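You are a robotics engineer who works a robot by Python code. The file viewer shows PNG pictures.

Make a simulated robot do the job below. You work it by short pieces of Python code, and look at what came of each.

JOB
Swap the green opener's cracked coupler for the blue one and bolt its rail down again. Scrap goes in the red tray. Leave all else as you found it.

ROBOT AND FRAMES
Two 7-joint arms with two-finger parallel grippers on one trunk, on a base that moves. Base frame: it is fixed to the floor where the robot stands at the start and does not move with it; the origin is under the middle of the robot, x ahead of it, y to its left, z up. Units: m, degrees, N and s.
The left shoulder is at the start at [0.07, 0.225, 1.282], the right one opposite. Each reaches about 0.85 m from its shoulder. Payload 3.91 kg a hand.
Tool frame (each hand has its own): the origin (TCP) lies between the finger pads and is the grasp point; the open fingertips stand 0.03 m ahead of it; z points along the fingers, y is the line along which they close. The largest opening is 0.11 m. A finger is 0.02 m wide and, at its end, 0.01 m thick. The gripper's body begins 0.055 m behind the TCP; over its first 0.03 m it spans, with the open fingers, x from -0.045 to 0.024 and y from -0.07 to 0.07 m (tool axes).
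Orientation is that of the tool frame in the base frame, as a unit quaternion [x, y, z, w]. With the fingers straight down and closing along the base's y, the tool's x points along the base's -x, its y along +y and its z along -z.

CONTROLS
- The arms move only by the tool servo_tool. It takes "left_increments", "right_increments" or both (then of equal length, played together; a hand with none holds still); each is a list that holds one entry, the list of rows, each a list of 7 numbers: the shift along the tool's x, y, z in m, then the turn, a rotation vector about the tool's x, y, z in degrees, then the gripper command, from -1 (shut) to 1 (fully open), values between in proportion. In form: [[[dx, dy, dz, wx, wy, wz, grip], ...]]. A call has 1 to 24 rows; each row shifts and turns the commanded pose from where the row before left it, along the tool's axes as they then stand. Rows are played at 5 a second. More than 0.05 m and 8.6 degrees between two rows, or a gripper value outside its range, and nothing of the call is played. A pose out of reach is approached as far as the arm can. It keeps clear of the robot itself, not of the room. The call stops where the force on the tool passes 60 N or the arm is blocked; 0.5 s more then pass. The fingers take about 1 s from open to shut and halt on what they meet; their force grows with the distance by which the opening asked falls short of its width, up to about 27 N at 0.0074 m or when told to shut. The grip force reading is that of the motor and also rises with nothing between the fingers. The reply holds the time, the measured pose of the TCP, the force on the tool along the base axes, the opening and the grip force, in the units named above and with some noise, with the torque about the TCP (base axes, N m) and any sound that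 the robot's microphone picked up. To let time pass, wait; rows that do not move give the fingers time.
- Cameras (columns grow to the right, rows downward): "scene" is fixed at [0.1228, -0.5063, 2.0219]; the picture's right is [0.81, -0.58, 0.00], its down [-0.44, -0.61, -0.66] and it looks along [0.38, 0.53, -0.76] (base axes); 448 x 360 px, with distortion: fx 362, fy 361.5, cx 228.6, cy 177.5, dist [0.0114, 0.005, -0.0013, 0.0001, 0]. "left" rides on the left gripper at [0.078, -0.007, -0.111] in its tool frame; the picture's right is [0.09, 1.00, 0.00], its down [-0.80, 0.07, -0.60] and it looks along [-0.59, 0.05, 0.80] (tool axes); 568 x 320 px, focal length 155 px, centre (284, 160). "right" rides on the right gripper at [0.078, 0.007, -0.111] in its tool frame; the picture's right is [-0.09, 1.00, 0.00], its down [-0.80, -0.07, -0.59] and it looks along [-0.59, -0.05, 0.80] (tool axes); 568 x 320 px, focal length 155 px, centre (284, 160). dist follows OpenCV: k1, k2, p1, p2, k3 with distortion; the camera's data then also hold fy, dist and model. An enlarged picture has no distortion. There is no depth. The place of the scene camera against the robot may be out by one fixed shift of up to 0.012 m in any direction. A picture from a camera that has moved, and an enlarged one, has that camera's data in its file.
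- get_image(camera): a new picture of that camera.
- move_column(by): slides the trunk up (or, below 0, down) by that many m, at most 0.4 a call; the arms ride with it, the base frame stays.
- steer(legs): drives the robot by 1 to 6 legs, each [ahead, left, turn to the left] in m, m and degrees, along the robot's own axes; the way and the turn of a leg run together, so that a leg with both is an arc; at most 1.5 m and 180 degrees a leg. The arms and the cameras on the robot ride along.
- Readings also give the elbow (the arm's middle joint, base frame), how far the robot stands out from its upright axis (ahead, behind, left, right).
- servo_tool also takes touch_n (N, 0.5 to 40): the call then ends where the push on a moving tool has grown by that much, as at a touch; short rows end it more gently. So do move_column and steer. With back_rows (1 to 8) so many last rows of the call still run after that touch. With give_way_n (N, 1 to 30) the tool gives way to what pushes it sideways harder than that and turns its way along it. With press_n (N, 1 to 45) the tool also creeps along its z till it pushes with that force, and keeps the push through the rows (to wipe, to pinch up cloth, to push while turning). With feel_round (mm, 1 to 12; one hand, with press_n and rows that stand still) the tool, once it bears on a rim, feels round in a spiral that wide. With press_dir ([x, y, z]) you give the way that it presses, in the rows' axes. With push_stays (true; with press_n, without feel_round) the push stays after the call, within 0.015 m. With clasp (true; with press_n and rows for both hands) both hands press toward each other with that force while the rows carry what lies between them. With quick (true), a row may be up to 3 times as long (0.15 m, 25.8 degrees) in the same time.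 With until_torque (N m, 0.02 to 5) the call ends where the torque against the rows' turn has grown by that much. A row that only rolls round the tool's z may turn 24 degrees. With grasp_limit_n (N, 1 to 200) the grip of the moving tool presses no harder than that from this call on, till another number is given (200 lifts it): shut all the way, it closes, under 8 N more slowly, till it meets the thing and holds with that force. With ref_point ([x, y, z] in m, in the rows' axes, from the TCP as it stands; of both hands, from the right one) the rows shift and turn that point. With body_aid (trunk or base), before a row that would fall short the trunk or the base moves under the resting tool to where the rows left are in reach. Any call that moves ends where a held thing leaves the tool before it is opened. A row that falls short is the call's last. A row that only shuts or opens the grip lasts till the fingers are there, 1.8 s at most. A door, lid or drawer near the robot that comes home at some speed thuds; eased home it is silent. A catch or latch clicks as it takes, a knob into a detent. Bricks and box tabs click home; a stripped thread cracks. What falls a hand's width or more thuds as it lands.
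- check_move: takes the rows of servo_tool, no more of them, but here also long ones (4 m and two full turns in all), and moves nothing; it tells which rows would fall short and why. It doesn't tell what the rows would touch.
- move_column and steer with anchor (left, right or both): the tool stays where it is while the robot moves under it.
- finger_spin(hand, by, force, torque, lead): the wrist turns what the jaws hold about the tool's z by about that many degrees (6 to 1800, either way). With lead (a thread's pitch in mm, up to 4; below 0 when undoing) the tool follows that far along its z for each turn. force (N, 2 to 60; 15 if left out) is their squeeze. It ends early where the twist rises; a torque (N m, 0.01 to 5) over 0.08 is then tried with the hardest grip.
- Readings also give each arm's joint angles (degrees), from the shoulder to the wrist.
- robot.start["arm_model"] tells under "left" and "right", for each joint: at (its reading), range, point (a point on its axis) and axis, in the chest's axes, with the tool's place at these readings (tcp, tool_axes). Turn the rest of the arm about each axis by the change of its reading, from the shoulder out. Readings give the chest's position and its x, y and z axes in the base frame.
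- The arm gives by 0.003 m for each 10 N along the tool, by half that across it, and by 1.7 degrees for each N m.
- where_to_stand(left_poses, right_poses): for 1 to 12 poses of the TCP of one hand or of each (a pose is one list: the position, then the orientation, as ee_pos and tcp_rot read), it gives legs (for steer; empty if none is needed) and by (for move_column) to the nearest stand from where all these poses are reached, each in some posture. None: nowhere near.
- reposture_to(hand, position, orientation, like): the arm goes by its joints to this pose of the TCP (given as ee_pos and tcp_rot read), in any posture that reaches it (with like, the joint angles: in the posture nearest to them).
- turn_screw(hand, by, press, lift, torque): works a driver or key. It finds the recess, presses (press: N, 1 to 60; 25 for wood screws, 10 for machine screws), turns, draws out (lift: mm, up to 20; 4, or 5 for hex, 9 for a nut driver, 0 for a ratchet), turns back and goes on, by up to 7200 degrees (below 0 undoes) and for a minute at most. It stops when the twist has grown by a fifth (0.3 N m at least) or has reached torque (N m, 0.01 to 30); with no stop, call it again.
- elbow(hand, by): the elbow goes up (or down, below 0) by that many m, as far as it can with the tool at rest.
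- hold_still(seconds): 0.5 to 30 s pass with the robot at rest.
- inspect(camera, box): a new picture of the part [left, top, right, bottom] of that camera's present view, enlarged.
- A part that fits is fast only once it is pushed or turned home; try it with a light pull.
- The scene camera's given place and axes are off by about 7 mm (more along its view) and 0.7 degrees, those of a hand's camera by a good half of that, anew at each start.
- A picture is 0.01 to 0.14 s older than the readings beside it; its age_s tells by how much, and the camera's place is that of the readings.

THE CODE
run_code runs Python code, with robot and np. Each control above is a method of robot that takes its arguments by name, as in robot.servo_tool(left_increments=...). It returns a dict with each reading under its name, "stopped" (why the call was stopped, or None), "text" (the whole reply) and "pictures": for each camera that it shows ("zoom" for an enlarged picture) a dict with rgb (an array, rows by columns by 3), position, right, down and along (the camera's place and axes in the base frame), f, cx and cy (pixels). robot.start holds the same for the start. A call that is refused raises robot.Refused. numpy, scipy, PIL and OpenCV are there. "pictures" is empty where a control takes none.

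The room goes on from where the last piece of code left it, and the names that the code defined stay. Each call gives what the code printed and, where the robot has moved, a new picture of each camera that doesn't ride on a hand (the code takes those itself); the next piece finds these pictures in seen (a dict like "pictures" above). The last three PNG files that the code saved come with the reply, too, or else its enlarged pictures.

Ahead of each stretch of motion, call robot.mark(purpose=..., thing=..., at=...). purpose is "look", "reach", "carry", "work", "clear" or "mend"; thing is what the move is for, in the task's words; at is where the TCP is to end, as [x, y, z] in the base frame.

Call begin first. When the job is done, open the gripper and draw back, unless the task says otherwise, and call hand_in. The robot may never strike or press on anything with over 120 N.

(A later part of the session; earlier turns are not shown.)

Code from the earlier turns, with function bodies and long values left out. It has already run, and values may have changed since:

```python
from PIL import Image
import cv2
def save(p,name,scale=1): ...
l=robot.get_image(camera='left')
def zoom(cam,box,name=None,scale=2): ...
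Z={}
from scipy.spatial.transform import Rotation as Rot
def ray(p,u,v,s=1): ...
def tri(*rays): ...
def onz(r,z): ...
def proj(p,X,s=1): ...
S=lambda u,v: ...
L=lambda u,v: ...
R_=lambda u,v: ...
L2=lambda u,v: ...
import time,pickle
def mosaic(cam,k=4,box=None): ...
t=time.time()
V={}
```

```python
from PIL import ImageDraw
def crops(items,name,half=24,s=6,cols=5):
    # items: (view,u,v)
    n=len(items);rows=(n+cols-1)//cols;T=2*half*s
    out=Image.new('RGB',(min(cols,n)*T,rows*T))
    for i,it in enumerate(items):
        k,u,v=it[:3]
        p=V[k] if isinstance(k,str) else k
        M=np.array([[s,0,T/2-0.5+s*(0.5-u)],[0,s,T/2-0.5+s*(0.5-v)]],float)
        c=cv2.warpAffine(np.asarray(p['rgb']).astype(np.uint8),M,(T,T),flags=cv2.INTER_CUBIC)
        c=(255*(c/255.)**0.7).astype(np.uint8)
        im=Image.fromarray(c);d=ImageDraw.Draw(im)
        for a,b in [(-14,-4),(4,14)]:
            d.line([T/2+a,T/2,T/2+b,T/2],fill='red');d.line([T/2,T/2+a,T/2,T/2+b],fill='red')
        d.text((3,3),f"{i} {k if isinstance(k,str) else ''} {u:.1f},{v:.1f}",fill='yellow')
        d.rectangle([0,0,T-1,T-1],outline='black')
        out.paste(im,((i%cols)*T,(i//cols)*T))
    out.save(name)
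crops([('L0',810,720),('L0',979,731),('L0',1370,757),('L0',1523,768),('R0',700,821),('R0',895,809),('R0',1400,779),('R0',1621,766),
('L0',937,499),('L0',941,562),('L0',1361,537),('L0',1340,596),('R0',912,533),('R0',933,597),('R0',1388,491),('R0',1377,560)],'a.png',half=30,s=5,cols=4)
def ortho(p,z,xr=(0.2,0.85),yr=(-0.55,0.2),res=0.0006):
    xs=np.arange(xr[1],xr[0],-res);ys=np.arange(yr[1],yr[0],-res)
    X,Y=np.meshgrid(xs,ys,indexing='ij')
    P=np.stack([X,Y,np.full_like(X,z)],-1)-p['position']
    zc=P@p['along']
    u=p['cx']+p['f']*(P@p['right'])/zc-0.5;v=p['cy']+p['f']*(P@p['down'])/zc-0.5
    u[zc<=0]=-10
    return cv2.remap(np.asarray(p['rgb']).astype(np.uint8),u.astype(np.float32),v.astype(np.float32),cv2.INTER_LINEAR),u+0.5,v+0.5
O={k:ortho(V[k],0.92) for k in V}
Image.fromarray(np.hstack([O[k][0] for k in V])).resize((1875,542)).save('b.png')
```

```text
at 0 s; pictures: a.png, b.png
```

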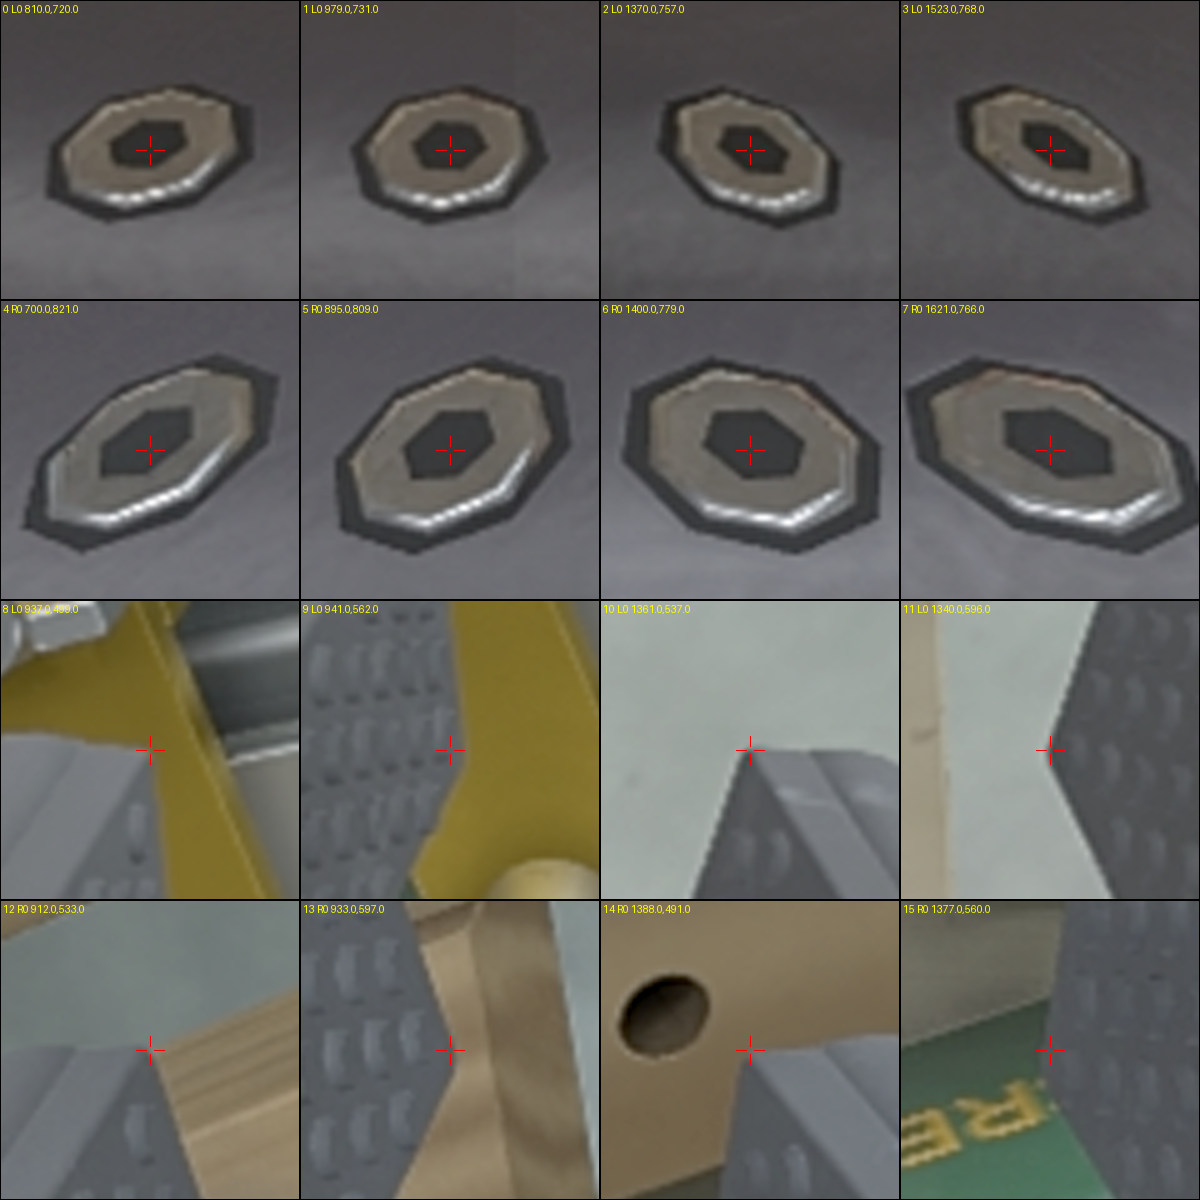

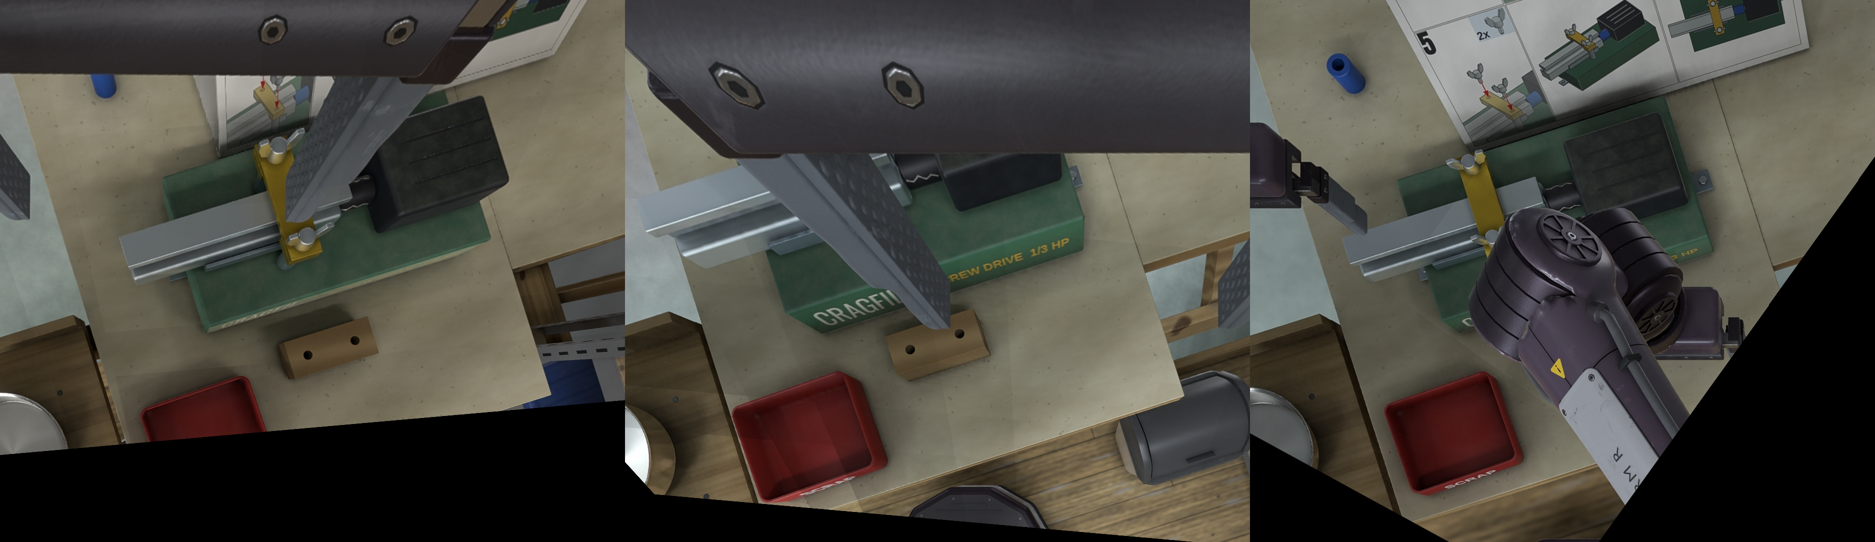

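```python
from scipy.optimize import least_squares
from scipy.sparse import lil_matrix
print(l.keys(), l['text'])
st=robot.start
print(st['left_ee_pos'],st['left_tcp_rot'])
def camR(p):
    M=np.stack([p['right'],p['down'],p['along']],1);U,_,Vt=np.linalg.svd(M);return U@Vt
NOM={}
for h,k in (('left','L0'),('right','R0')):
    Rt=Rot.from_quat(st[h+'_tcp_rot']).as_matrix()
    NOM[h]=(Rt.T@(V[k]['position']-np.array(st[h+'_ee_pos'])),Rt.T@camR(V[k]))
    print(NOM[h])
def hp(im):
    g=np.log(cv2.cvtColor(im,cv2.COLOR_RGB2GRAY).astype(np.float32)+5)
    return cv2.GaussianBlur(g,(0,0),1.3)-cv2.GaussianBlur(g,(0,0),5)
def tablemask(im):
    h=cv2.cvtColor(cv2.GaussianBlur(im,(0,0),2),cv2.COLOR_RGB2HSV)
    m=(h[...,0]>15)&(h[...,0]<40)&(h[...,1]>20)&(h[...,1]<85)&(h[...,2]>55)
    return m.astype(np.uint8)
def match(Oa,Ob,half=20,srch=22,thr=0.6,nmax=60):
    A,B=hp(Oa[0]),hp(Ob[0])
    ma=cv2.erode(tablemask(Oa[0]),np.ones((2*half+15,)*2));mb=cv2.erode(tablemask(Ob[0]),np.ones((2*half+15,)*2))
    pts=cv2.goodFeaturesToTrack(A,300,0.02,20,mask=ma&mb,blockSize=7)
    out=[]
    if pts is None: return out
    for x,y in pts[:,0].astype(int):
        m=half+srch
        if x<m or y<m or x>=A.shape[1]-m-1 or y>=A.shape[0]-m-1: continue
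        r=cv2.matchTemplate(B[y-m:y+m+1,x-m:x+m+1],A[y-half:y+half+1,x-half:x+half+1],cv2.TM_CCOEFF_NORMED)
        j,i=np.unravel_index(r.argmax(),r.shape)
        if r[j,i]<thr or i in(0,2*srch) or j in (0,2*srch): continue
        dx=i-srch+0.5*(r[j,i-1]-r[j,i+1])/(r[j,i-1]-2*r[j,i]+r[j,i+1]);dy=j-srch+0.5*(r[j-1,i]-r[j+1,i])/(r[j-1,i]-2*r[j,i]+r[j+1,i])
        g=lambda M_:float(cv2.getRectSubPix(M_.astype(np.float32),(1,1),(float(x+dx),float(y+dy)))[0,0])
        out.append(((Oa[1][y,x],Oa[2][y,x]),(g(Ob[1]),g(Ob[2])),r[j,i],x,y,dx,dy))
    out.sort(key=lambda o:-o[2])
    return out[:nmax]
TM=[]
for a,b in (('L0','R0'),('L0','S0'),('R0','S0')):
    m=match(O[a],O[b]);print(a,b,len(m));print(np.array([o[2:] for o in m[:12]]).round(1))
    TM+=[(a,o[0],b,o[1]) for o in m]
```

```text
dict_keys(['stopped', 'text', 'taken', 'pictures']) taken
[0.4707, -0.0123, 1.2197] [-0.001, 1.0, 0.0, 0.0]
(array([ 0.078 , -0.0056, -0.1125]), array([[ 0.0855, -0.8019, -0.5913],
       [ 0.9963,  0.0685,  0.0511],
       [-0.0005, -0.5935,  0.8048]]))
(array([ 0.0782,  0.0067, -0.1131]), array([[-0.0882, -0.8014, -0.5915],
       [ 0.9961, -0.069 , -0.055 ],
       [ 0.0033, -0.5941,  0.8044]]))
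L0 R0 57
[[   0.9 1008.   490.    10.1  -11.4]
 [   0.9 1027.   727.    12.8   -0.9]
 [   0.9 1065.   441.    12.3  -13.2]
 [   0.9 1204.   390.    18.4  -16.7]
 [   0.9  959.   545.     7.8   -7.1]
 [   0.9 1127.   417.    14.8  -14.8]
 [   0.9  956.   565.     7.7   -7. ]
 [   0.9  979.   567.     8.8   -6.7]
 [   0.9  317.   713.   -19.1    6. ]
 [   0.9  733.   806.    -0.8    5.9]
 [   0.9  978.   642.     9.4   -3.2]
 [   0.9  650.   788.    -4.     5.9]]
L0 S0 47
[[   1.  1017.   166.    18.3  -16.8]
 [   1.   163.   245.    -3.    -8.2]
 [   1.   265.   294.    -0.    -7.3]
 [   1.  1008.   490.    20.9   -4.8]
 [   0.9  979.   567.    19.1   -5.1]
 [   0.9  226.   293.    -1.1   -7. ]
 [   0.9  194.   323.    -1.4   -6. ]
 [   0.9  295.   203.    -0.1  -10.1]
 [   0.9  959.   545.    18.6   -5.2]
 [   0.9  317.   713.     5.3    2.6]
 [   0.9  249.   248.    -0.9   -8.6]
 [   0.9  328.   281.     1.5   -8.7]]
R0 S0 21
[[   1.   988.   380.    12.1    8.6]
 [   1.  1002.   429.     9.9    2.3]
 [   1.   993.   352.    11.2    5.6]
 [   1.  1010.   450.    10.1    2.7]
 [   1.   992.   400.    10.9    5.4]
 [   1.   974.   339.    11.1    5.7]
 [   1.  1024.   493.     5.1  -11.3]
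 [   1.  1019.   472.    10.2    3.5]
 [   0.9  967.   538.    10.9    1.9]
 [   0.9  964.   559.    10.9    1.7]
 [   0.9  988.   561.    10.2    1.7]
 [   0.9 1077.   428.     8.4    4.5]]
at 0 s; pictures: none, as the robot has not moved
```

```python
V['L0']['tcp']=(np.array(st['left_ee_pos']),Rot.from_quat(st['left_tcp_rot']).as_matrix())
V['R0']['tcp']=(np.array(st['right_ee_pos']),Rot.from_quat(st['right_tcp_rot']).as_matrix())
def mk(sg):
    al=np.array([-0.5914,sg*0.0525,0.8046]);ri=np.array([sg*0.0875,0.9961,0.0]);ri-=al*(al@ri)/(al@al)
    al/=np.linalg.norm(al);ri/=np.linalg.norm(ri)
    return (np.array([0.0781,-sg*0.0066,-0.1125]),np.stack([ri,np.cross(al,ri),al],1))
NOM={'left':mk(1),'right':mk(-1)}
HF={'left':{'scr':[(809.6,718.8),(978.8,729.8),(1370.8,756.4),(1524.2,767.4)],'tip':[(937.5,499.3),(944.5,565),(1360.5,536.5),(1339.4,597)]},
    'right':{'scr':[(699.2,819.4),(894.7,807.8),(1400.7,777.6),(1622.5,764.5)],'tip':[(912.5,532.5),(935,598.5),(1387.3,491.5),(1375,565)]}}
PT={ # named points
'hole1':[('L0',858,223.3),('R0',1469.5,447.3)],
'hole2':[('L0',761.5,250),('R0',1370.5,483.7)],
'blkA':[('L0',879,161.5),('R0',1507.5,395.5)],
'blkB':[('L0',701,212.3),('R0',1327,465)],
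'blkC':[('L0',749.5,304.5),('R0',1342,526.5)],
'blkD':[('L0',915,261),('R0',1511.5,468)],
'railEn':[('L0',1214,444.7),('R0',1863.5,599),('S0',331.5,391)],
'railEf':[('L0',1222,497.7),('R0',1852.5,640.5),('S0',357.5,360)],
'railMn':[('L0',831.5,527),('S0',621.5,574.5)],
'boltN':[('L0',896,471.5),('S0',517,537)],
'boltF':[('L0',960,607.5),('S0',589.5,441)],
'tabcorner':[('L0',224,40.5),('R0',938,405)],
'sheetBR':[('L0',585,683.5),('S0',1200,799)],
}
it=[(v,a,b) for k in PT for v,a,b in PT[k]]
crops(it,'a.png',half=14,s=7,cols=7)
```

```text
at 0 s; pictures: a.png
```

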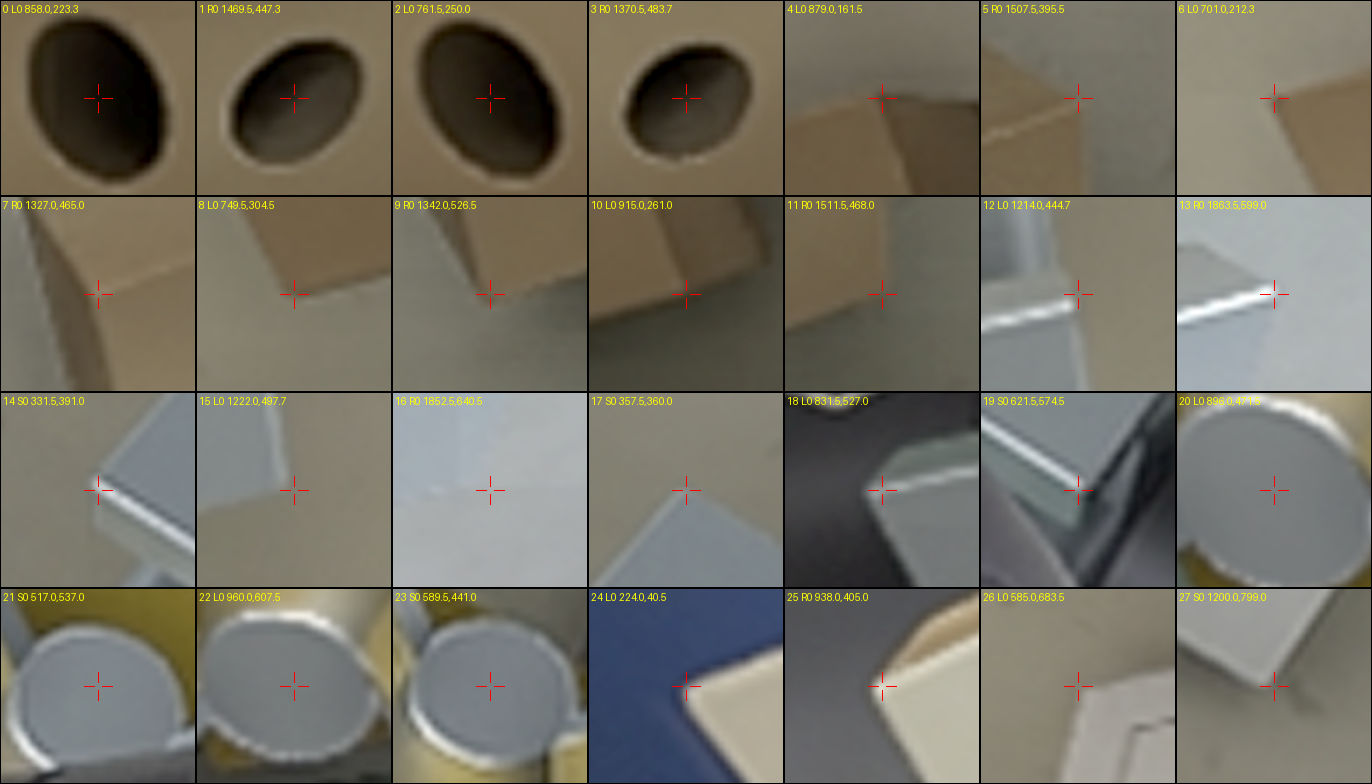

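```python
PT={
'hole1':[('L0',857.8,223.5),('R0',1469.6,447.8)],
'hole2':[('L0',761.3,250.2),('R0',1370.7,484.1)],
'blkA':[('L0',879,161.3),('R0',1507.5,395.8)],
'blkB':[('L0',700.5,212.3),('R0',1326.3,465)],
'blkC':[('L0',748.6,305),('R0',1341.7,527.5)],
'blkD':[('L0',915.3,261),('R0',1511.8,468.2)],
'railEn':[('L0',1213.3,446),('R0',1863.5,599),('S0',331.3,390.3)],
'railEf':[('L0',1221.3,496.8),('R0',1851.5,640),('S0',357,360)],
'railMn':[('L0',829.5,527.3),('S0',622.3,574.5)],
'boltN':[('L0',895,472),('S0',517,539.3)],
'boltF':[('L0',959,607.5),('S0',590,442)],
'tabcorner':[('L0',224,40.5),('R0',937.3,405)],
'sheetBR':[('L0',585,683.7),('S0',1199.3,799)],
}
CAMS=['left','right','scene']
CAL={c:np.zeros(6) for c in CAMS}
def pose_c(p,d=None,e=None):
    d=CAL[p['cam']] if d is None else d
    R0=camR(p);o=p['position']+R0@d[:3];R1=R0@Rot.from_rotvec(d[3:]).as_matrix()
    if e is None: e=p.get('e')
    if e is not None:
        c=p['tcp'][0];Re=Rot.from_rotvec(e[3:]).as_matrix()
        o=c+Re@(o-c)+e[:3];R1=Re@R1
    return o,R1
def pj(p,oR,X):
    q=(np.atleast_2d(X)-oR[0])@oR[1]
    return np.stack([p['cx']+p['f']*q[:,0]/q[:,2],p['cy']+p['f']*q[:,1]/q[:,2]],1)
def ry(p,oR,u,v):
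    d=oR[1]@np.array([(u-p['cx'])/p['f'],(v-p['cy'])/p['f'],1]);return oR[0],d/np.linalg.norm(d)
def RAY(k,u,v):
    p=V[k] if isinstance(k,str) else k
    return ry(p,pose_c(p),u,v)
def PJ(k,X):
    p=V[k] if isinstance(k,str) else k
    r=pj(p,pose_c(p),np.array(X,float));return r[0] if np.ndim(X)==1 else r
KNOWN={}  # name -> (xyz, sigma xyz)
def BA(verbose=True):
    global ZT,P3,HP
    hv=[k for k in V if V[k]['cam']!='scene' and (any(k in (t[0],t[2]) for t in TM) or any(o[0]==k for n in PT for o in PT[n]))]
    names=list(PT)
    x0=np.concatenate([CAL[c] for c in CAMS]+[[0.92,0.02,-0.065,0.03,0.05,0.01,0.03]]+[np.zeros(6*len(hv))]+[tri(*[RAY(*o) for o in PT[n]])[0] for n in names])
    groups={}
    for a,pa,b,pb in TM: groups.setdefault((a,b),[]).append((*pa,*pb))
    groups={k:np.array(v,float) for k,v in groups.items()}
    def res(x,parts=False):
        D={c:x[6*i:6*i+6] for i,c in enumerate(CAMS)}
        zt,sx,sz,ya,yb,fw,fz=x[18:25]
        E={k:x[25+6*i:31+6*i] for i,k in enumerate(hv)}
        X=x[25+6*len(hv):].reshape(-1,3)
        PO={k:pose_c(V[k],D[V[k]['cam']],E.get(k)) for k in V}
        r1=[]
        for c in CAMS:
            s=(0.008,0.012) if c=='scene' else (0.005,0.007)
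            r1+=[D[c][:3]/s[0],D[c][3:]/s[1]]
        for k in hv: r1+=[E[k][:3]/0.0003,E[k][3:]/0.002]
        r1+=[[(fz-0.03)/0.0007,(fw-0.01)/0.002]]
        r2=[]
        for h,k in (('left','L0'),('right','R0')):
            oR=(NOM[h][0]+NOM[h][1]@D[h][:3],NOM[h][1]@Rot.from_rotvec(D[h][3:]).as_matrix())
            r2.append(((pj(V[k],oR,np.array([[sx,y,sz] for y in(-yb,-ya,ya,yb)]))-HF[h]['scr'])/0.5).ravel())
            r2.append(((pj(V[k],oR,np.array([[fw,-.055,fz],[-fw,-.055,fz],[fw,.055,fz],[-fw,.055,fz]]))-HF[h]['tip'])/1.0).ravel())
        r3=[]
        for (a,b),g in groups.items():
            p=V[a];d=np.stack([(g[:,0]-p['cx'])/p['f'],(g[:,1]-p['cy'])/p['f'],np.ones(len(g))],1)@PO[a][1].T
            Xs=PO[a][0]+d*((zt-PO[a][0][2])/d[:,2])[:,None]
            r3.append(((pj(V[b],PO[b],Xs)-g[:,2:])/0.5).ravel())
        r4=[]
        for i,n in enumerate(names):
            for k,u,v in PT[n]: r4.append((pj(V[k],PO[k],X[i])[0]-(u,v))/0.7)
            if n in KNOWN: r1.append((X[i]-KNOWN[n][0])/KNOWN[n][1])
        rs=[np.concatenate(r) for r in (r1,r2,r3,r4)]
        if parts: return rs
        rs[2]=np.sign(rs[2])*np.sqrt(2*np.log1p(rs[2]**2/2))
        return np.concatenate(rs)
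    s=least_squares(res,x0,x_scale=0.001,max_nfev=100)
    x=s.x;cov=np.linalg.pinv(s.jac.T@s.jac);sd=np.sqrt(np.diag(cov))
    for i,c in enumerate(CAMS):
        CAL[c]=x[6*i:6*i+6]
        if verbose: print(c,(x[6*i:6*i+3]*1000).round(1),np.degrees(x[6*i+3:6*i+6]).round(2),'sd',(sd[6*i:6*i+3]*1000).round(1),np.degrees(sd[6*i+3:6*i+6]).round(2))
    ZT=x[18];HP=x[19:25]
    for i,k in enumerate(hv):
        V[k]['e']=x[25+6*i:31+6*i]
        if verbose: print(k,(V[k]['e'][:3]*1000).round(2),np.degrees(V[k]['e'][3:]).round(2))
    P3={n:x[25+6*len(hv):].reshape(-1,3)[i] for i,n in enumerate(names)}
    rs=res(x,True)
    if verbose:
        print('table',ZT,sd[18],'hand',HP)
        for i,n in enumerate(names): print(n,P3[n],(sd[25+6*len(hv):].reshape(-1,3)[i]*1000).round(1),[round(float(np.linalg.norm(PJ(k,P3[n])-(u,v))),1) for k,u,v in PT[n]])
        print('hand res',np.abs(rs[1]).max().round(1),'table med',np.median(np.abs(rs[2])).round(2))
BA()
```

```text
left [-3.8  2.  -5.2] [-0.19  0.05 -0.34] sd [0.3 0.5 0.6] [0.1  0.09 0.05]
right [-2.   0.2 12.2] [-0.1  -0.18  0.15] sd [0.1 0.5 0.6] [0.1  0.06 0.04]
scene [-1.7 -7.5 14.9] [-0.42  0.17  0.07] sd [1.7 1.4 1.4] [0.06 0.08 0.06]
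L0 [-0.    0.01  0.22] [ 0.04 -0.07 -0.01]
R0 [-0.01 -0.03 -0.21] [-0.01  0.05  0.02]
table 0.9227807384534373 0.0010441332425951107 hand [ 0.0225 -0.0626  0.0251  0.0457  0.0095  0.0299]
hole1 [ 0.4237 -0.1656  0.9486] [0.4 0.4 1.2] [0.0, 0.0]
hole2 [ 0.4405 -0.2189  0.9487] [0.4 0.4 1.2] [0.0, 0.0]
blkA [ 0.3965 -0.151   0.9475] [0.4 0.4 1.1] [0.2, 0.2]
blkB [ 0.4264 -0.246   0.9484] [0.4 0.4 1.2] [0.1, 0.2]
blkC [ 0.4678 -0.233   0.9484] [0.5 0.4 1.2] [0.3, 0.3]
blkD [ 0.4382 -0.1381  0.9479] [0.4 0.4 1.2] [0.5, 0.5]
railEn [0.4994 0.0278 1.0176] [0.6 0.6 1.1] [0.4, 0.2, 0.4]
railEf [0.5268 0.0366 1.0181] [0.6 0.6 1.1] [0.7, 0.9, 0.4]
railMn [ 0.5653 -0.1809  1.0181] [0.6 0.4 1.2] [0.1, 0.1]
boltN [ 0.5211 -0.1326  1.0367] [0.6 0.4 1.2] [0.4, 0.5]
boltF [ 0.6014 -0.107   1.0358] [0.8 0.4 1.3] [0.0, 0.0]
tabcorner [ 0.3791 -0.4699  0.9223] [0.5 0.8 1.3] [0.4, 0.5]
sheetBR [ 0.7874 -0.4675  0.9287] [1.1 0.9 1.2] [0.5, 0.4]
hand res 1.0 table med 0.27
at 0 s; pictures: none, as the robot has not moved
```

```python
def sub(k,box,name,s=3,grid=20,pts=None,gamma=0.75,lines=None):
    p=V[k] if isinstance(k,str) else k
    x0,y0,x1,y1=[int(b) for b in box]
    c=Image.fromarray((255*(np.asarray(p['rgb'])/255.)**gamma).astype(np.uint8)).crop((x0,y0,x1,y1)).resize((int((x1-x0)*s),int((y1-y0)*s)),Image.BICUBIC)
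    d=ImageDraw.Draw(c)
    if grid:
        for x in range((x0//grid+1)*grid,x1,grid):
            d.line([(x-x0)*s,0,(x-x0)*s,6],fill='yellow');d.text(((x-x0)*s+2,6),str(x),fill='yellow')
        for y in range((y0//grid+1)*grid,y1,grid):
            d.line([0,(y-y0)*s,6,(y-y0)*s],fill='yellow');d.text((8,(y-y0)*s-5),str(y),fill='yellow')
    if pts is not None:
        for u,v in PJ(p,np.atleast_2d(pts)):
            a,b=(u-x0)*s,(v-y0)*s;d.ellipse([a-1.5,b-1.5,a+1.5,b+1.5],fill='red')
    if lines is not None:
        for ln in lines:
            q=(PJ(p,np.array(ln))-(x0,y0))*s
            d.line([tuple(a) for a in q],fill='red')
    if name: c.save(name)
    return c
TH=np.radians(17.5)
U=np.array([np.sin(TH),-np.cos(TH),0]);W=np.array([np.cos(TH),np.sin(TH),0]);UP=np.array([0,0,1.])
ORG=np.array([0.5612,-0.1198,0])
def loc(X): X=np.array(X)-ORG;return np.array([X@U,X@W,X[2]])
def wor(u,w,z): return ORG+u*U+w*W+z*UP
for n in P3: print(n,loc(P3[n]))
sub('L0',[760,380,1240,720],'a.png',3)
sub('S0',[320,340,800,680],'b.png',3)
```

```text
hole1 [ 0.0023 -0.1449  0.9486]
hole2 [ 0.0582 -0.1449  0.9487]
blkA [-0.0197 -0.1664  0.9475]
blkB [ 0.0798 -0.1665  0.9484]
blkC [ 0.0799 -0.1231  0.9484]
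blkD [-0.0196 -0.1228  0.9479]
railEn [-0.1593 -0.0146  1.0176]
railEf [-0.1595  0.0142  1.0181]
railMn [ 0.0595 -0.0144  1.0181]
boltN [ 0.0002 -0.0421  1.0367]
boltF [-0.0001  0.0421  1.0358]
tabcorner [ 0.2791 -0.279   0.9223]
sheetBR [0.3996 0.1111 0.9287]
at 0 s; pictures: a.png, b.png
```

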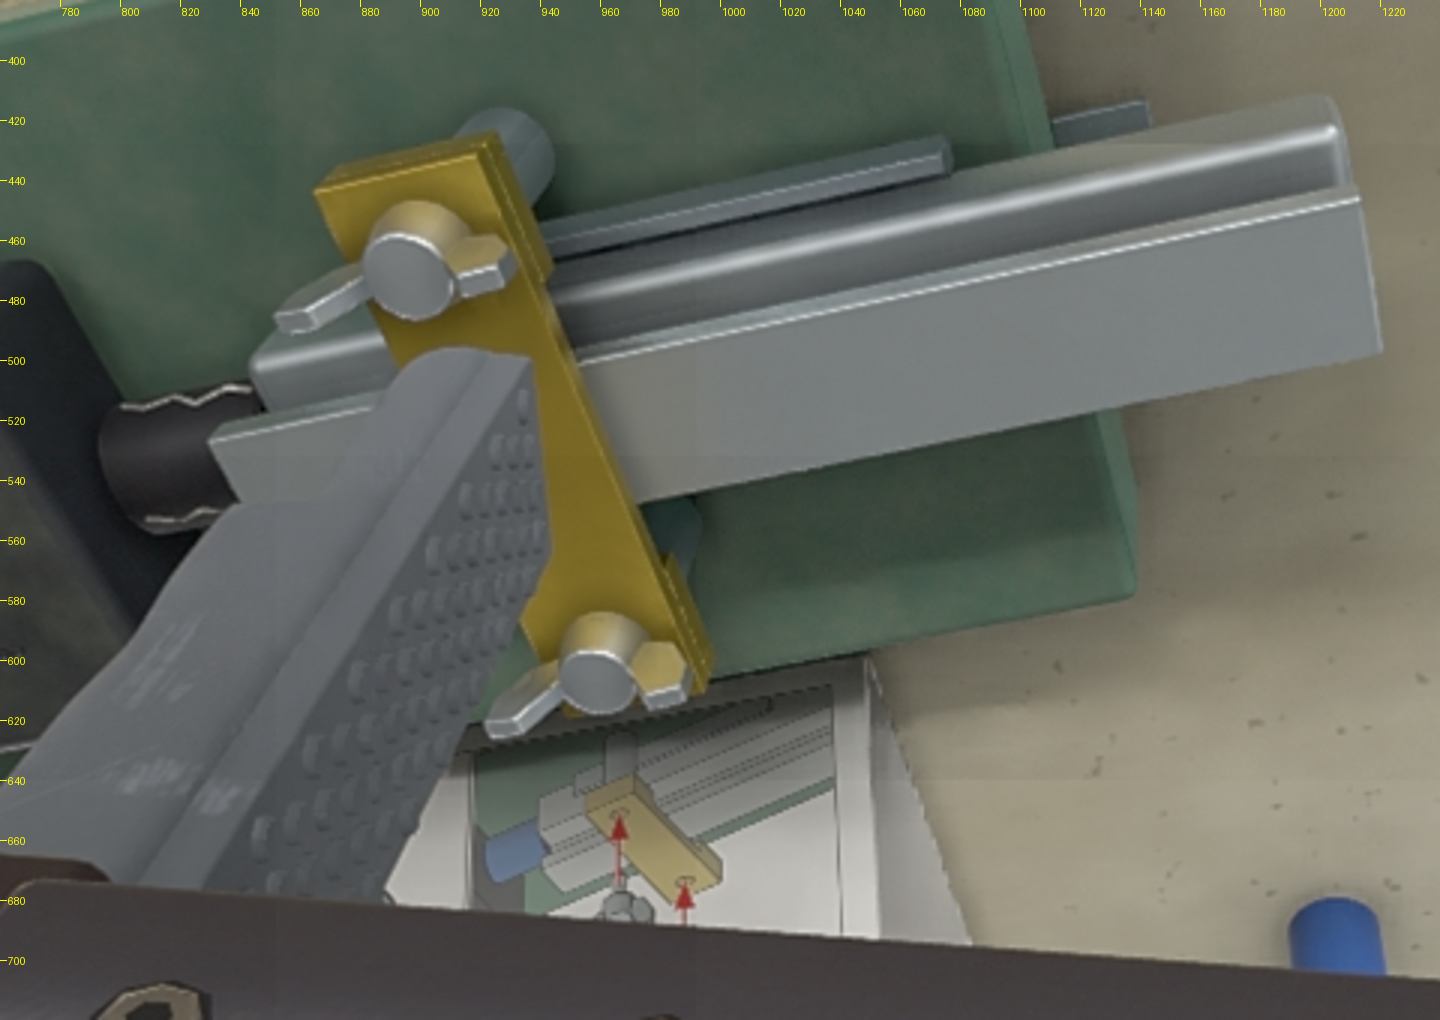

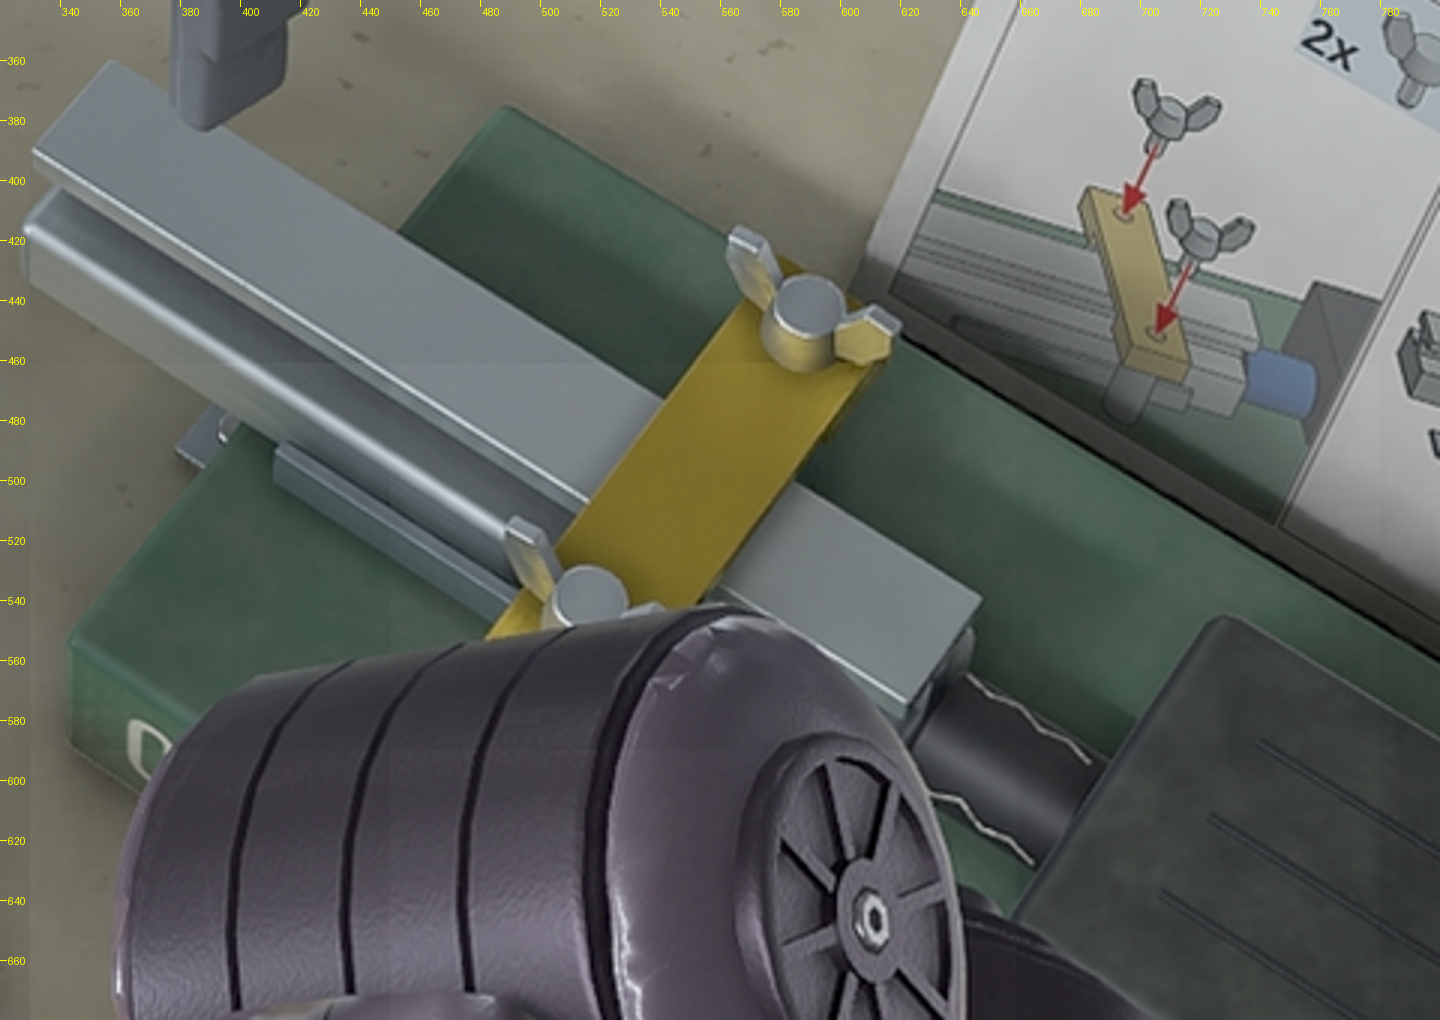

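```python
La=lambda u,v:RAY('L0',760+u/3,380+v/3)
Sa=lambda u,v:RAY('S0',320+u/3,340+v/3)
def T(name,*r):
    x,e=tri(*r);print(name,x,'loc',loc(x),e);return x
def onplane(r,n,p0):
    o,d=r;return o+d*((np.array(p0)-o)@n)/(d@n)
T('wingF -u',La(666,697),Sa(741,238));T('wingF +u',La(503,727),Sa(885,320))
T('wingN -u',La(484,276),Sa(518,527));print('wingN +u',loc(onz(La(296,320),1.047)))
T('green far-left',La(1130,595),Sa(505,108))
T('green near-left',RAY('L0',1071,311),Sa(72,643),RAY('R0',1684,494))
T('green near-right',RAY('L0',562,440),RAY('R0',1160,665))
T('guide end top near',La(943,153),Sa(276,455))
T('rail body corner',La(1335,130),Sa(27,230))
T('crack end',La(120,407),Sa(1034,862));T('crack end2',La(146,520),Sa(1091,763))
T('motor corner far left',RAY('L0',667,644),RAY('S0',888,645))
T('motor near right',RAY('L0',576,530),RAY('S0',818,755))
print('strap corners',[loc(onz(La(*q),1.0245)) for q in [(316,192),(478,154),(697,693)]],[loc(onz(Sa(*q),1.0245)) for q in [(782,255),(555,550),(705,592)]])
print('hub dia',[loc(onz(La(*q),1.036)) for q in [(363,272),(453,280),(402,233),(415,319)]])
# blue coupler
p=Z['s2'];p['cam']='scene'
print('blue bottom',[ (onz(RAY(p,u/2.5,v/2.5),ZT)) for u,v in [(444,452),(553,462),(499,500)]],onz(RAY('L0',760+1336/3,380+897/3),ZT))
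for h in (0.03,0.033,0.036):
    print(h,[onz(RAY(p,u/2.5,v/2.5),ZT+h) for u,v in [(511,372),(456,370),(567,376),(483,371),(540,373)]])
print('tray',[onz(RAY('S0',u,v),ZT+0.03) for u,v in [(158,558),(317,660),(213,803),(48,685)]])
print('sheet BL',loc(onz(La(868,655),0.925)),loc(onz(RAY('S0',1199,799),0.9287)))
BL=onz(La(868,655),0.9287)
print('sheet TL',loc(onplane(RAY('S0',772,56),U,BL)))
print('table',loc(onz(RAY('S0',552,82),ZT)),loc(onz(RAY('S0',235,430),ZT)))
T('bench corner',RAY('L0',1333,362),RAY('R0',1911,476),RAY('S0',234,397))
```

```text
wingF -u [ 0.5949 -0.091   1.0478] loc [-0.0173  0.0408  1.0478] [0.2, 0.2]
wingF +u [ 0.6064 -0.1228  1.0463] loc [0.0164 0.0422 1.0463] [0.2, 0.2]
wingN -u [ 0.5152 -0.1159  1.0473] loc [-0.0175 -0.0427  1.0473] [0.1, 0.1]
wingN +u [ 0.016  -0.0422  1.047 ]
green far-left [ 0.61   -0.002   0.9719] loc [-0.0977  0.082   0.9719] [0.1, 0.1]
green near-left [ 0.4516 -0.0521  0.9712] loc [-0.0975 -0.0842  0.9712] [1.1, 0.4, 0.7]
green near-right [ 0.5477 -0.3517  0.971 ] loc [ 0.2171 -0.0826  0.971 ] [0.2, 0.2]
guide end top near [ 0.5097 -0.047   0.9829] loc [-0.0849 -0.0272  0.9829] [0.0, 0.0]
rail body corner [0.4958 0.0252 0.992 ] loc [-0.158  -0.0187  0.992 ] [0.0, 0.0]
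crack end [ 0.576  -0.2127  0.9873] loc [ 0.093  -0.0138  0.9873] [0.2, 0.2]
crack end2 [ 0.595  -0.2067  0.9991] loc [0.0931 0.0061 0.9991] [0.0, 0.0]
motor corner far left [ 0.6629 -0.3052  1.0148] loc [0.2074 0.0413 1.0148] [0.1, 0.1]
motor near right [ 0.5822 -0.3278  1.015 ] loc [ 0.2047 -0.0425  1.015 ] [0.2, 0.2]
strap corners [array([ 0.0142, -0.0556,  1.0245]), array([-0.0154, -0.0558,  1.0245]), array([-0.0136,  0.0553,  1.0245])] [array([-0.014 ,  0.0557,  1.0245]), array([-0.0143, -0.0311,  1.0245]), array([ 0.0152, -0.0209,  1.0245])]
hub dia [array([ 0.007 , -0.0443,  1.036 ]), array([-0.0072, -0.0398,  1.036 ]), array([-0.0024, -0.0491,  1.036 ]), array([ 0.0021, -0.0347,  1.036 ])]
blue bottom [array([0.739 , 0.0811, 0.9228]), array([0.7593, 0.0626, 0.9228]), array([0.7405, 0.0615, 0.9228])] [0.7357 0.0701 0.9228]
0.03 [array([0.7519, 0.0746, 0.9528]), array([0.7412, 0.0831, 0.9528]), array([0.7623, 0.0655, 0.9528]), array([0.7464, 0.079 , 0.9528]), array([0.7575, 0.0702, 0.9528])]
0.033 [array([0.7501, 0.073 , 0.9558]), array([0.7395, 0.0815, 0.9558]), array([0.7606, 0.064 , 0.9558]), array([0.7447, 0.0773, 0.9558]), array([0.7557, 0.0686, 0.9558])]
0.036 [array([0.7484, 0.0714, 0.9588]), array([0.7377, 0.0799, 0.9588]), array([0.7588, 0.0624, 0.9588]), array([0.7429, 0.0757, 0.9588]), array([0.754 , 0.067 , 0.9588])]
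tray [array([0.3589, 0.0235, 0.9528]), array([ 0.4018, -0.0931,  0.9528]), array([ 0.3009, -0.1296,  0.9528]), array([ 0.2586, -0.0096,  0.9528])]
sheet BL [-0.0204  0.1131  0.925 ] [0.3995 0.1113 0.9287]
sheet TL [-0.0215  0.2665  1.1814]
table [-0.2286  0.3779  0.9228] [-0.2301 -0.0324  0.9228]
bench corner [0.4679 0.1016 0.9437] loc [-0.2392 -0.0225  0.9437] [0.3, 0.9, 1.1]
at 0 s; pictures: none, as the robot has not moved
```

```python
AM=robot.start['arm_model']
cur=dict(robot.start)
def fk(h,q,full=False):
    m=AM[h];R=np.eye(3);t=np.zeros(3);pts=[]
    for i in range(7):
        a=np.array(m['axis'][i]);a=a/np.linalg.norm(a);p=np.array(m['point'][i])
        pts.append(R@p+t)
        Ri=Rot.from_rotvec(a*np.radians(q[i]-m['at'][i])).as_matrix()
        t=t+R@(p-Ri@p);R=R@Ri
    C=np.array(cur['chest axes']).T;c=np.array(cur['chest position'])
    P=C@(R@np.array(m['tcp'])+t)+c;Rt=C@R@np.array(m['tool_axes']).T
    return (P,Rt,[C@p+c for p in pts]) if full else (P,Rt)
for h in('left','right'): print(fk(h,cur[h+'_joint angles']))
def Rdown(az):  # fingers down, tool x at azimuth az (deg)
    x=np.array([np.cos(np.radians(az)),np.sin(np.radians(az)),0]);z=-UP
    return np.stack([x,np.cross(z,x),z],1)
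def ik(h,P,Rt,q0,w=0.002):
    rg=np.array(AM[h]['range'])
    def r(q):
        p,R=fk(h,q);return np.concatenate([(p-P)*1000,np.degrees(Rot.from_matrix(R@Rt.T).as_rotvec())*3,w*(q-q0)])
    s=least_squares(r,np.clip(q0,rg[:,0]+.1,rg[:,1]-.1),bounds=(rg[:,0],rg[:,1]));return s.x.round(0),round(float(np.linalg.norm(s.fun[:6])),1)
def pose(h): return np.array(cur[h+'_ee_pos']),Rot.from_quat(cur[h+'_tcp_rot']).as_matrix()
def longrows(h,poses,start=None):
    p,R=pose(h) if start is None else start;rows=[]
    for P,Rt in poses:
        rows.append([*map(float,R.T@(P-p)),*map(float,np.degrees(Rot.from_matrix(R.T@Rt).as_rotvec())),1]);p,R=P,Rt
    return rows
def chk(h,poses):
    r=robot.check_move(**{h+'_increments':[longrows(h,poses)]});print(r['text']);return r
AZU=-72.5
for h in ('left','right'):
    print(h)
    for w_ in(-0.042,0.042):
        q=np.array(cur[h+'_joint angles'])
        for az in (180,107.5,17.5,-72.5):
            print(w_,az,ik(h,wor(0,w_,1.056),Rdown(az),q))
r=chk('right',[(wor(0,-.042,1.1),Rdown(287.5)),(wor(0,-.042,1.056),Rdown(287.5)),(wor(0,-.042,1.056),Rdown(17.5)),(wor(0,-.042,1.056),Rdown(107.5))])
print(r.keys())
r=chk('left',[(wor(0,-.042,1.1),Rdown(287.5)),(wor(0,-.042,1.056),Rdown(287.5)),(wor(0,-.042,1.056),Rdown(17.5)),(wor(0,-.042,1.056),Rdown(107.5))])
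```

```text
(array([ 0.4664, -0.0081,  1.2214]), array([[-1.    ,  0.0002,  0.0009],
       [ 0.0002,  1.    ,  0.0004],
       [-0.0009,  0.0004, -1.    ]]))
(array([ 0.3514, -0.3453,  1.1963]), array([[-1.    ,  0.0004,  0.0016],
       [ 0.0004,  1.    , -0.0004],
       [-0.0016, -0.0004, -1.    ]]))
left
-0.042 180 (array([ 121.,  -23., -137.,   63.,  -41.,   50., -172.]), 5.8)
-0.042 107.5 (array([ 139.,  -23., -147.,   81.,    6.,   48., -172.]), 134.8)
-0.042 17.5 (array([  98.,  -23., -145.,   28.,   84.,  115., -172.]), 170.7)
-0.042 -72.5 (array([ 105.,  -23., -114.,   43.,  -79.,   32.,  -96.]), 0.8)
0.042 180 (array([ 116.,  -23., -147.,   51.,  -33.,   54., -172.]), 20.3)
0.042 107.5 (array([ 137.,  -23., -147.,   80.,   -7.,   37., -172.]), 173.9)
0.042 17.5 (array([  93.,  -23., -147.,   14.,   84.,  115., -172.]), 193.8)
0.042 -72.5 (array([ 112.,  -23., -144.,   46.,  -43.,   55.,  -77.]), 15.9)
right
-0.042 180 (array([-66., 147.,  64.,  97., -70.,  18., 153.]), 19.3)
-0.042 107.5 (array([-66., 147.,  62.,  78., -81.,  38., 172.]), 130.0)
-0.042 17.5 (array([-66., 147.,  22.,  62., -84., 105., 172.]), 323.8)
-0.042 -72.5 (array([-66., 147.,  64.,  97., -70.,  18.,  46.]), 19.3)
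0.042 180 (array([-66., 147.,  61.,  90., -57.,  17., 150.]), 61.0)
0.042 107.5 (array([-66., 147.,  62.,  77., -69.,  31., 172.]), 145.4)
0.042 17.5 (array([-66., 147.,  42.,  54., -84.,  80., 172.]), 347.2)
0.042 -72.5 (array([-66., 147.,  61.,  90., -57.,  17.,  43.]), 61.0)
right hand would fall short: row 1, 2, 3, 4 (row 1: joint 2, 5 at its end (1 is at the shoulder); short by 0.034 m and 12.0 degrees; another posture of the arm reaches the last pose; with body_aid the robot looks for a place from which the rows are in reach)
dict_keys(['stopped', 'text', 'right hand would fall short', 'pictures'])
left hand would fall short: row 1, 2, 3, 4 (row 1: the arm would meet the robot's body; short by 0.027 m and 16.0 degrees; no clear posture reaches the last pose from here; it does with the base 0.1 m ahead and 0.0 to the left; it does with the tool turned by [4.0, -14.0, 0.0] degrees about the base axes; with body_aid the robot looks for a place from which the rows are in reach)
at 0 s; pictures: scene
```

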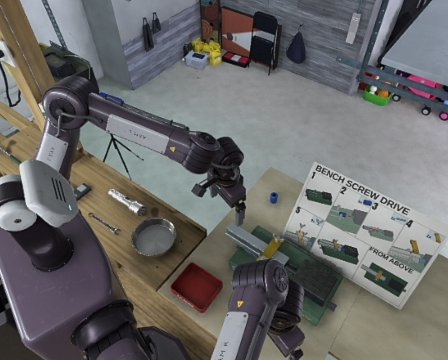

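```python
rng=np.random.default_rng(0)
def best(h,P,Rt,n=25,show=6,wj7=1.0):
    rg=np.array(AM[h]['range']);mid=rg.mean(1);hf=(rg[:,1]-rg[:,0])/2;ww=np.array([1,1,1,1,1,1,wj7])
    def r(q):
        p,R=fk(h,q);return np.concatenate([(p-P)*1000,np.degrees(Rot.from_matrix(R@Rt.T).as_rotvec())*3,ww*1.5*((q-mid)/hf)**3])
    out=[]
    for i in range(n):
        s=least_squares(r,rng.uniform(rg[:,0]+1,rg[:,1]-1),bounds=(rg[:,0],rg[:,1]),max_nfev=150)
        if np.linalg.norm(s.fun[:6])<1.5 and not any(np.abs(s.x-o[1]).max()<15 for o in out): out.append((s.cost,s.x))
    out.sort(key=lambda o:o[0])
    for c,q in out[:show]: print('   ',round(c,2),q.round(0),'elbow',fk(h,q,True)[2][3].round(2))
    return [o[1] for o in out]
for nm,P in (('boltN',wor(0,-.042,1.056)),('boltF',wor(0,.042,1.056)),('hole1',wor(.002,-.145,.98)),('coupler',wor(.079,0,1.01))):
    print('right',nm);best('right',P,Rdown(287.5),n=14)
for nm,P in (('rail',wor(-.07,0,1.03)),('coupler',wor(.079,0,1.01)),('tray',np.array([.33,-.05,.97]))):
    print('left',nm);best('left',P,Rdown(107.5),n=14)
```

```text
right boltN
    0.75 [ 119.   23. -125.   92.  -66.   26.   48.] elbow [ 0.32 -0.33  1.41]
right boltF
    0.9 [ 113.    8. -129.   64.  -67.   35.   38.] elbow [ 0.35 -0.25  1.39]
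right hole1
    0.7 [ 110.   39. -122.  114.  -67.    6.   54.] elbow [ 0.3  -0.4   1.35]
    2.09 [-61. 146.  46. 115. -56.  11.  58.] elbow [ 0.3  -0.38  1.4 ]
right coupler
    0.77 [ 108.   24. -126.   73.  -68.   24.   31.] elbow [ 0.34 -0.33  1.36]
    2.63 [118. -23. 147.  77.  51.  35. 109.] elbow [ 0.32 -0.12  1.4 ]
left rail
    1.06 [ 109.   -9. -123.   63.  -66.   33.   91.] elbow [0.35 0.16 1.37]
left coupler
left tray
    0.8 [ 107.   -0. -113.  109.  -63.    8.  125.] elbow [0.36 0.21 1.36]
at 0 s; pictures: none, as the robot has not moved
```

```python
def Rplace(t):  # hand leans back towards the rail by t degrees, camera on the rail's side
    t=np.radians(t);z=-np.cos(t)*UP+np.sin(t)*U;x=-np.cos(t)*U-np.sin(t)*UP
    return np.stack([x,np.cross(z,x),z],1)
def Rpick(t,az):
    a=np.radians(90-t);h=np.array([np.cos(np.radians(az)),np.sin(np.radians(az)),0])
    z=-np.cos(a)*UP+np.sin(a)*h;x=np.sin(a)*UP+np.cos(a)*h
    return np.stack([x,np.cross(z,x),z],1)
BLUE=np.array([0.7487,0.0717,0.941])
def P7(P,R): return [*map(float,P),*map(float,Rot.from_matrix(R).as_quat())]
c0=list(robot.start['chest position'])
for dz in (0,0.12):
    cur['chest position']=[c0[0],c0[1],c0[2]+dz]
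    print('dz',dz)
    R=Rplace(30);print('place');best('left',wor(.079,0,.987)-0.023*R[:,2],R,n=10)
    for az in (-72,-45,-15):
        R=Rpick(30,az);print('pick',az);best('left',BLUE-0.023*R[:,2],R,n=10)
    print('rail');best('left',wor(-.07,0,1.03),Rplace(0),n=10)
    print('right boltF');best('right',wor(0,.042,1.056),Rdown(287.5),n=14)
    print('right boltN');best('right',wor(0,-.042,1.056),Rdown(287.5),n=14)
cur['chest position']=c0
R1=Rplace(30);R2=Rpick(30,-30)
r=robot.where_to_stand(left_poses=[P7(wor(.079,0,.987)-0.023*R1[:,2],R1),P7(BLUE-0.023*R2[:,2],R2),P7(wor(-.07,0,1.03),Rplace(0)),P7([.33,-.05,.97],Rplace(20))],
  right_poses=[P7(wor(0,.042,1.056),Rdown(287.5)),P7(wor(0,.042,1.056),Rdown(107.5)),P7(wor(0,-.042,1.056),Rdown(287.5)),P7(wor(0,-.145,.98),Rdown(287.5))])
print(r['text'])
```

```text
dz 0
place
    0.53 [ 87.  -8. -96.  50. -55.   9.  78.] elbow [0.36 0.17 1.27]
pick -72
pick -45
    0.13 [  67.   29.  -87.   57.  -16.   10. -111.] elbow [0.32 0.35 1.18]
    1.08 [ 41. -13.  32.  52. -42. -50. 150.] elbow [0.28 0.17 1.07]
pick -15
    0.08 [  60.   28.  -81.   70.   -8.  -30. -100.] elbow [0.31 0.35 1.15]
    1.46 [ 25. -16.   2.  71.  -1. -38. 163.] elbow [0.21 0.15 1.03]
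rail
    1.06 [ 109.   -9. -123.   63.  -66.   33.   91.] elbow [0.35 0.16 1.37]
right boltF
    0.9 [ 113.    8. -129.   64.  -67.   35.   38.] elbow [ 0.35 -0.25  1.39]
right boltN
    0.75 [ 119.   23. -125.   92.  -66.   26.   48.] elbow [ 0.32 -0.33  1.41]
dz 0.12
place
    0.75 [ 72. -14. -94.  32. -49.   4.  63.] elbow [0.34 0.13 1.31]
    0.82 [ 58. -16. -49.  29. -53. -31.  26.] elbow [0.32 0.13 1.26]
pick -72
pick -45
    0.32 [  59.   11.  -95.   25.   -3.   25. -110.] elbow [0.32 0.26 1.24]
    0.69 [ 50. -10.  59.  20. -19. -42. 104.] elbow [0.3  0.19 1.22]
pick -15
    0.13 [  52.   15.  -86.   46.    5.  -18. -104.] elbow [0.3  0.29 1.22]
    1.28 [ 30. -17.  14.  46.  -5. -18. 154.] elbow [0.23 0.14 1.16]
rail
    1.05 [  89.  -10. -117.   50.  -68.   16.   81.] elbow [0.36 0.15 1.39]
    1.24 [  32.  -17.  -30.   65.   15. -101.  -54.] elbow [0.24 0.13 1.17]
right boltF
    0.7 [  94.    9. -121.   56.  -67.   20.   32.] elbow [ 0.37 -0.25  1.41]
    1.02 [  35.   -7.  -12.   69.    6. -105. -100.] elbow [ 0.26 -0.19  1.17]
right boltN
    0.58 [  99.   24. -119.   85.  -65.   10.   43.] elbow [ 0.35 -0.33  1.43]
    1.24 [  20.   -1.  -16.   92.   13. -113. -104.] elbow [ 0.19 -0.22  1.13]
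legs: [[0.075, -0.075, 0.0], [0.0, 0.0, 15.0]]
by: -0.1
at 0 s; pictures: scene
```

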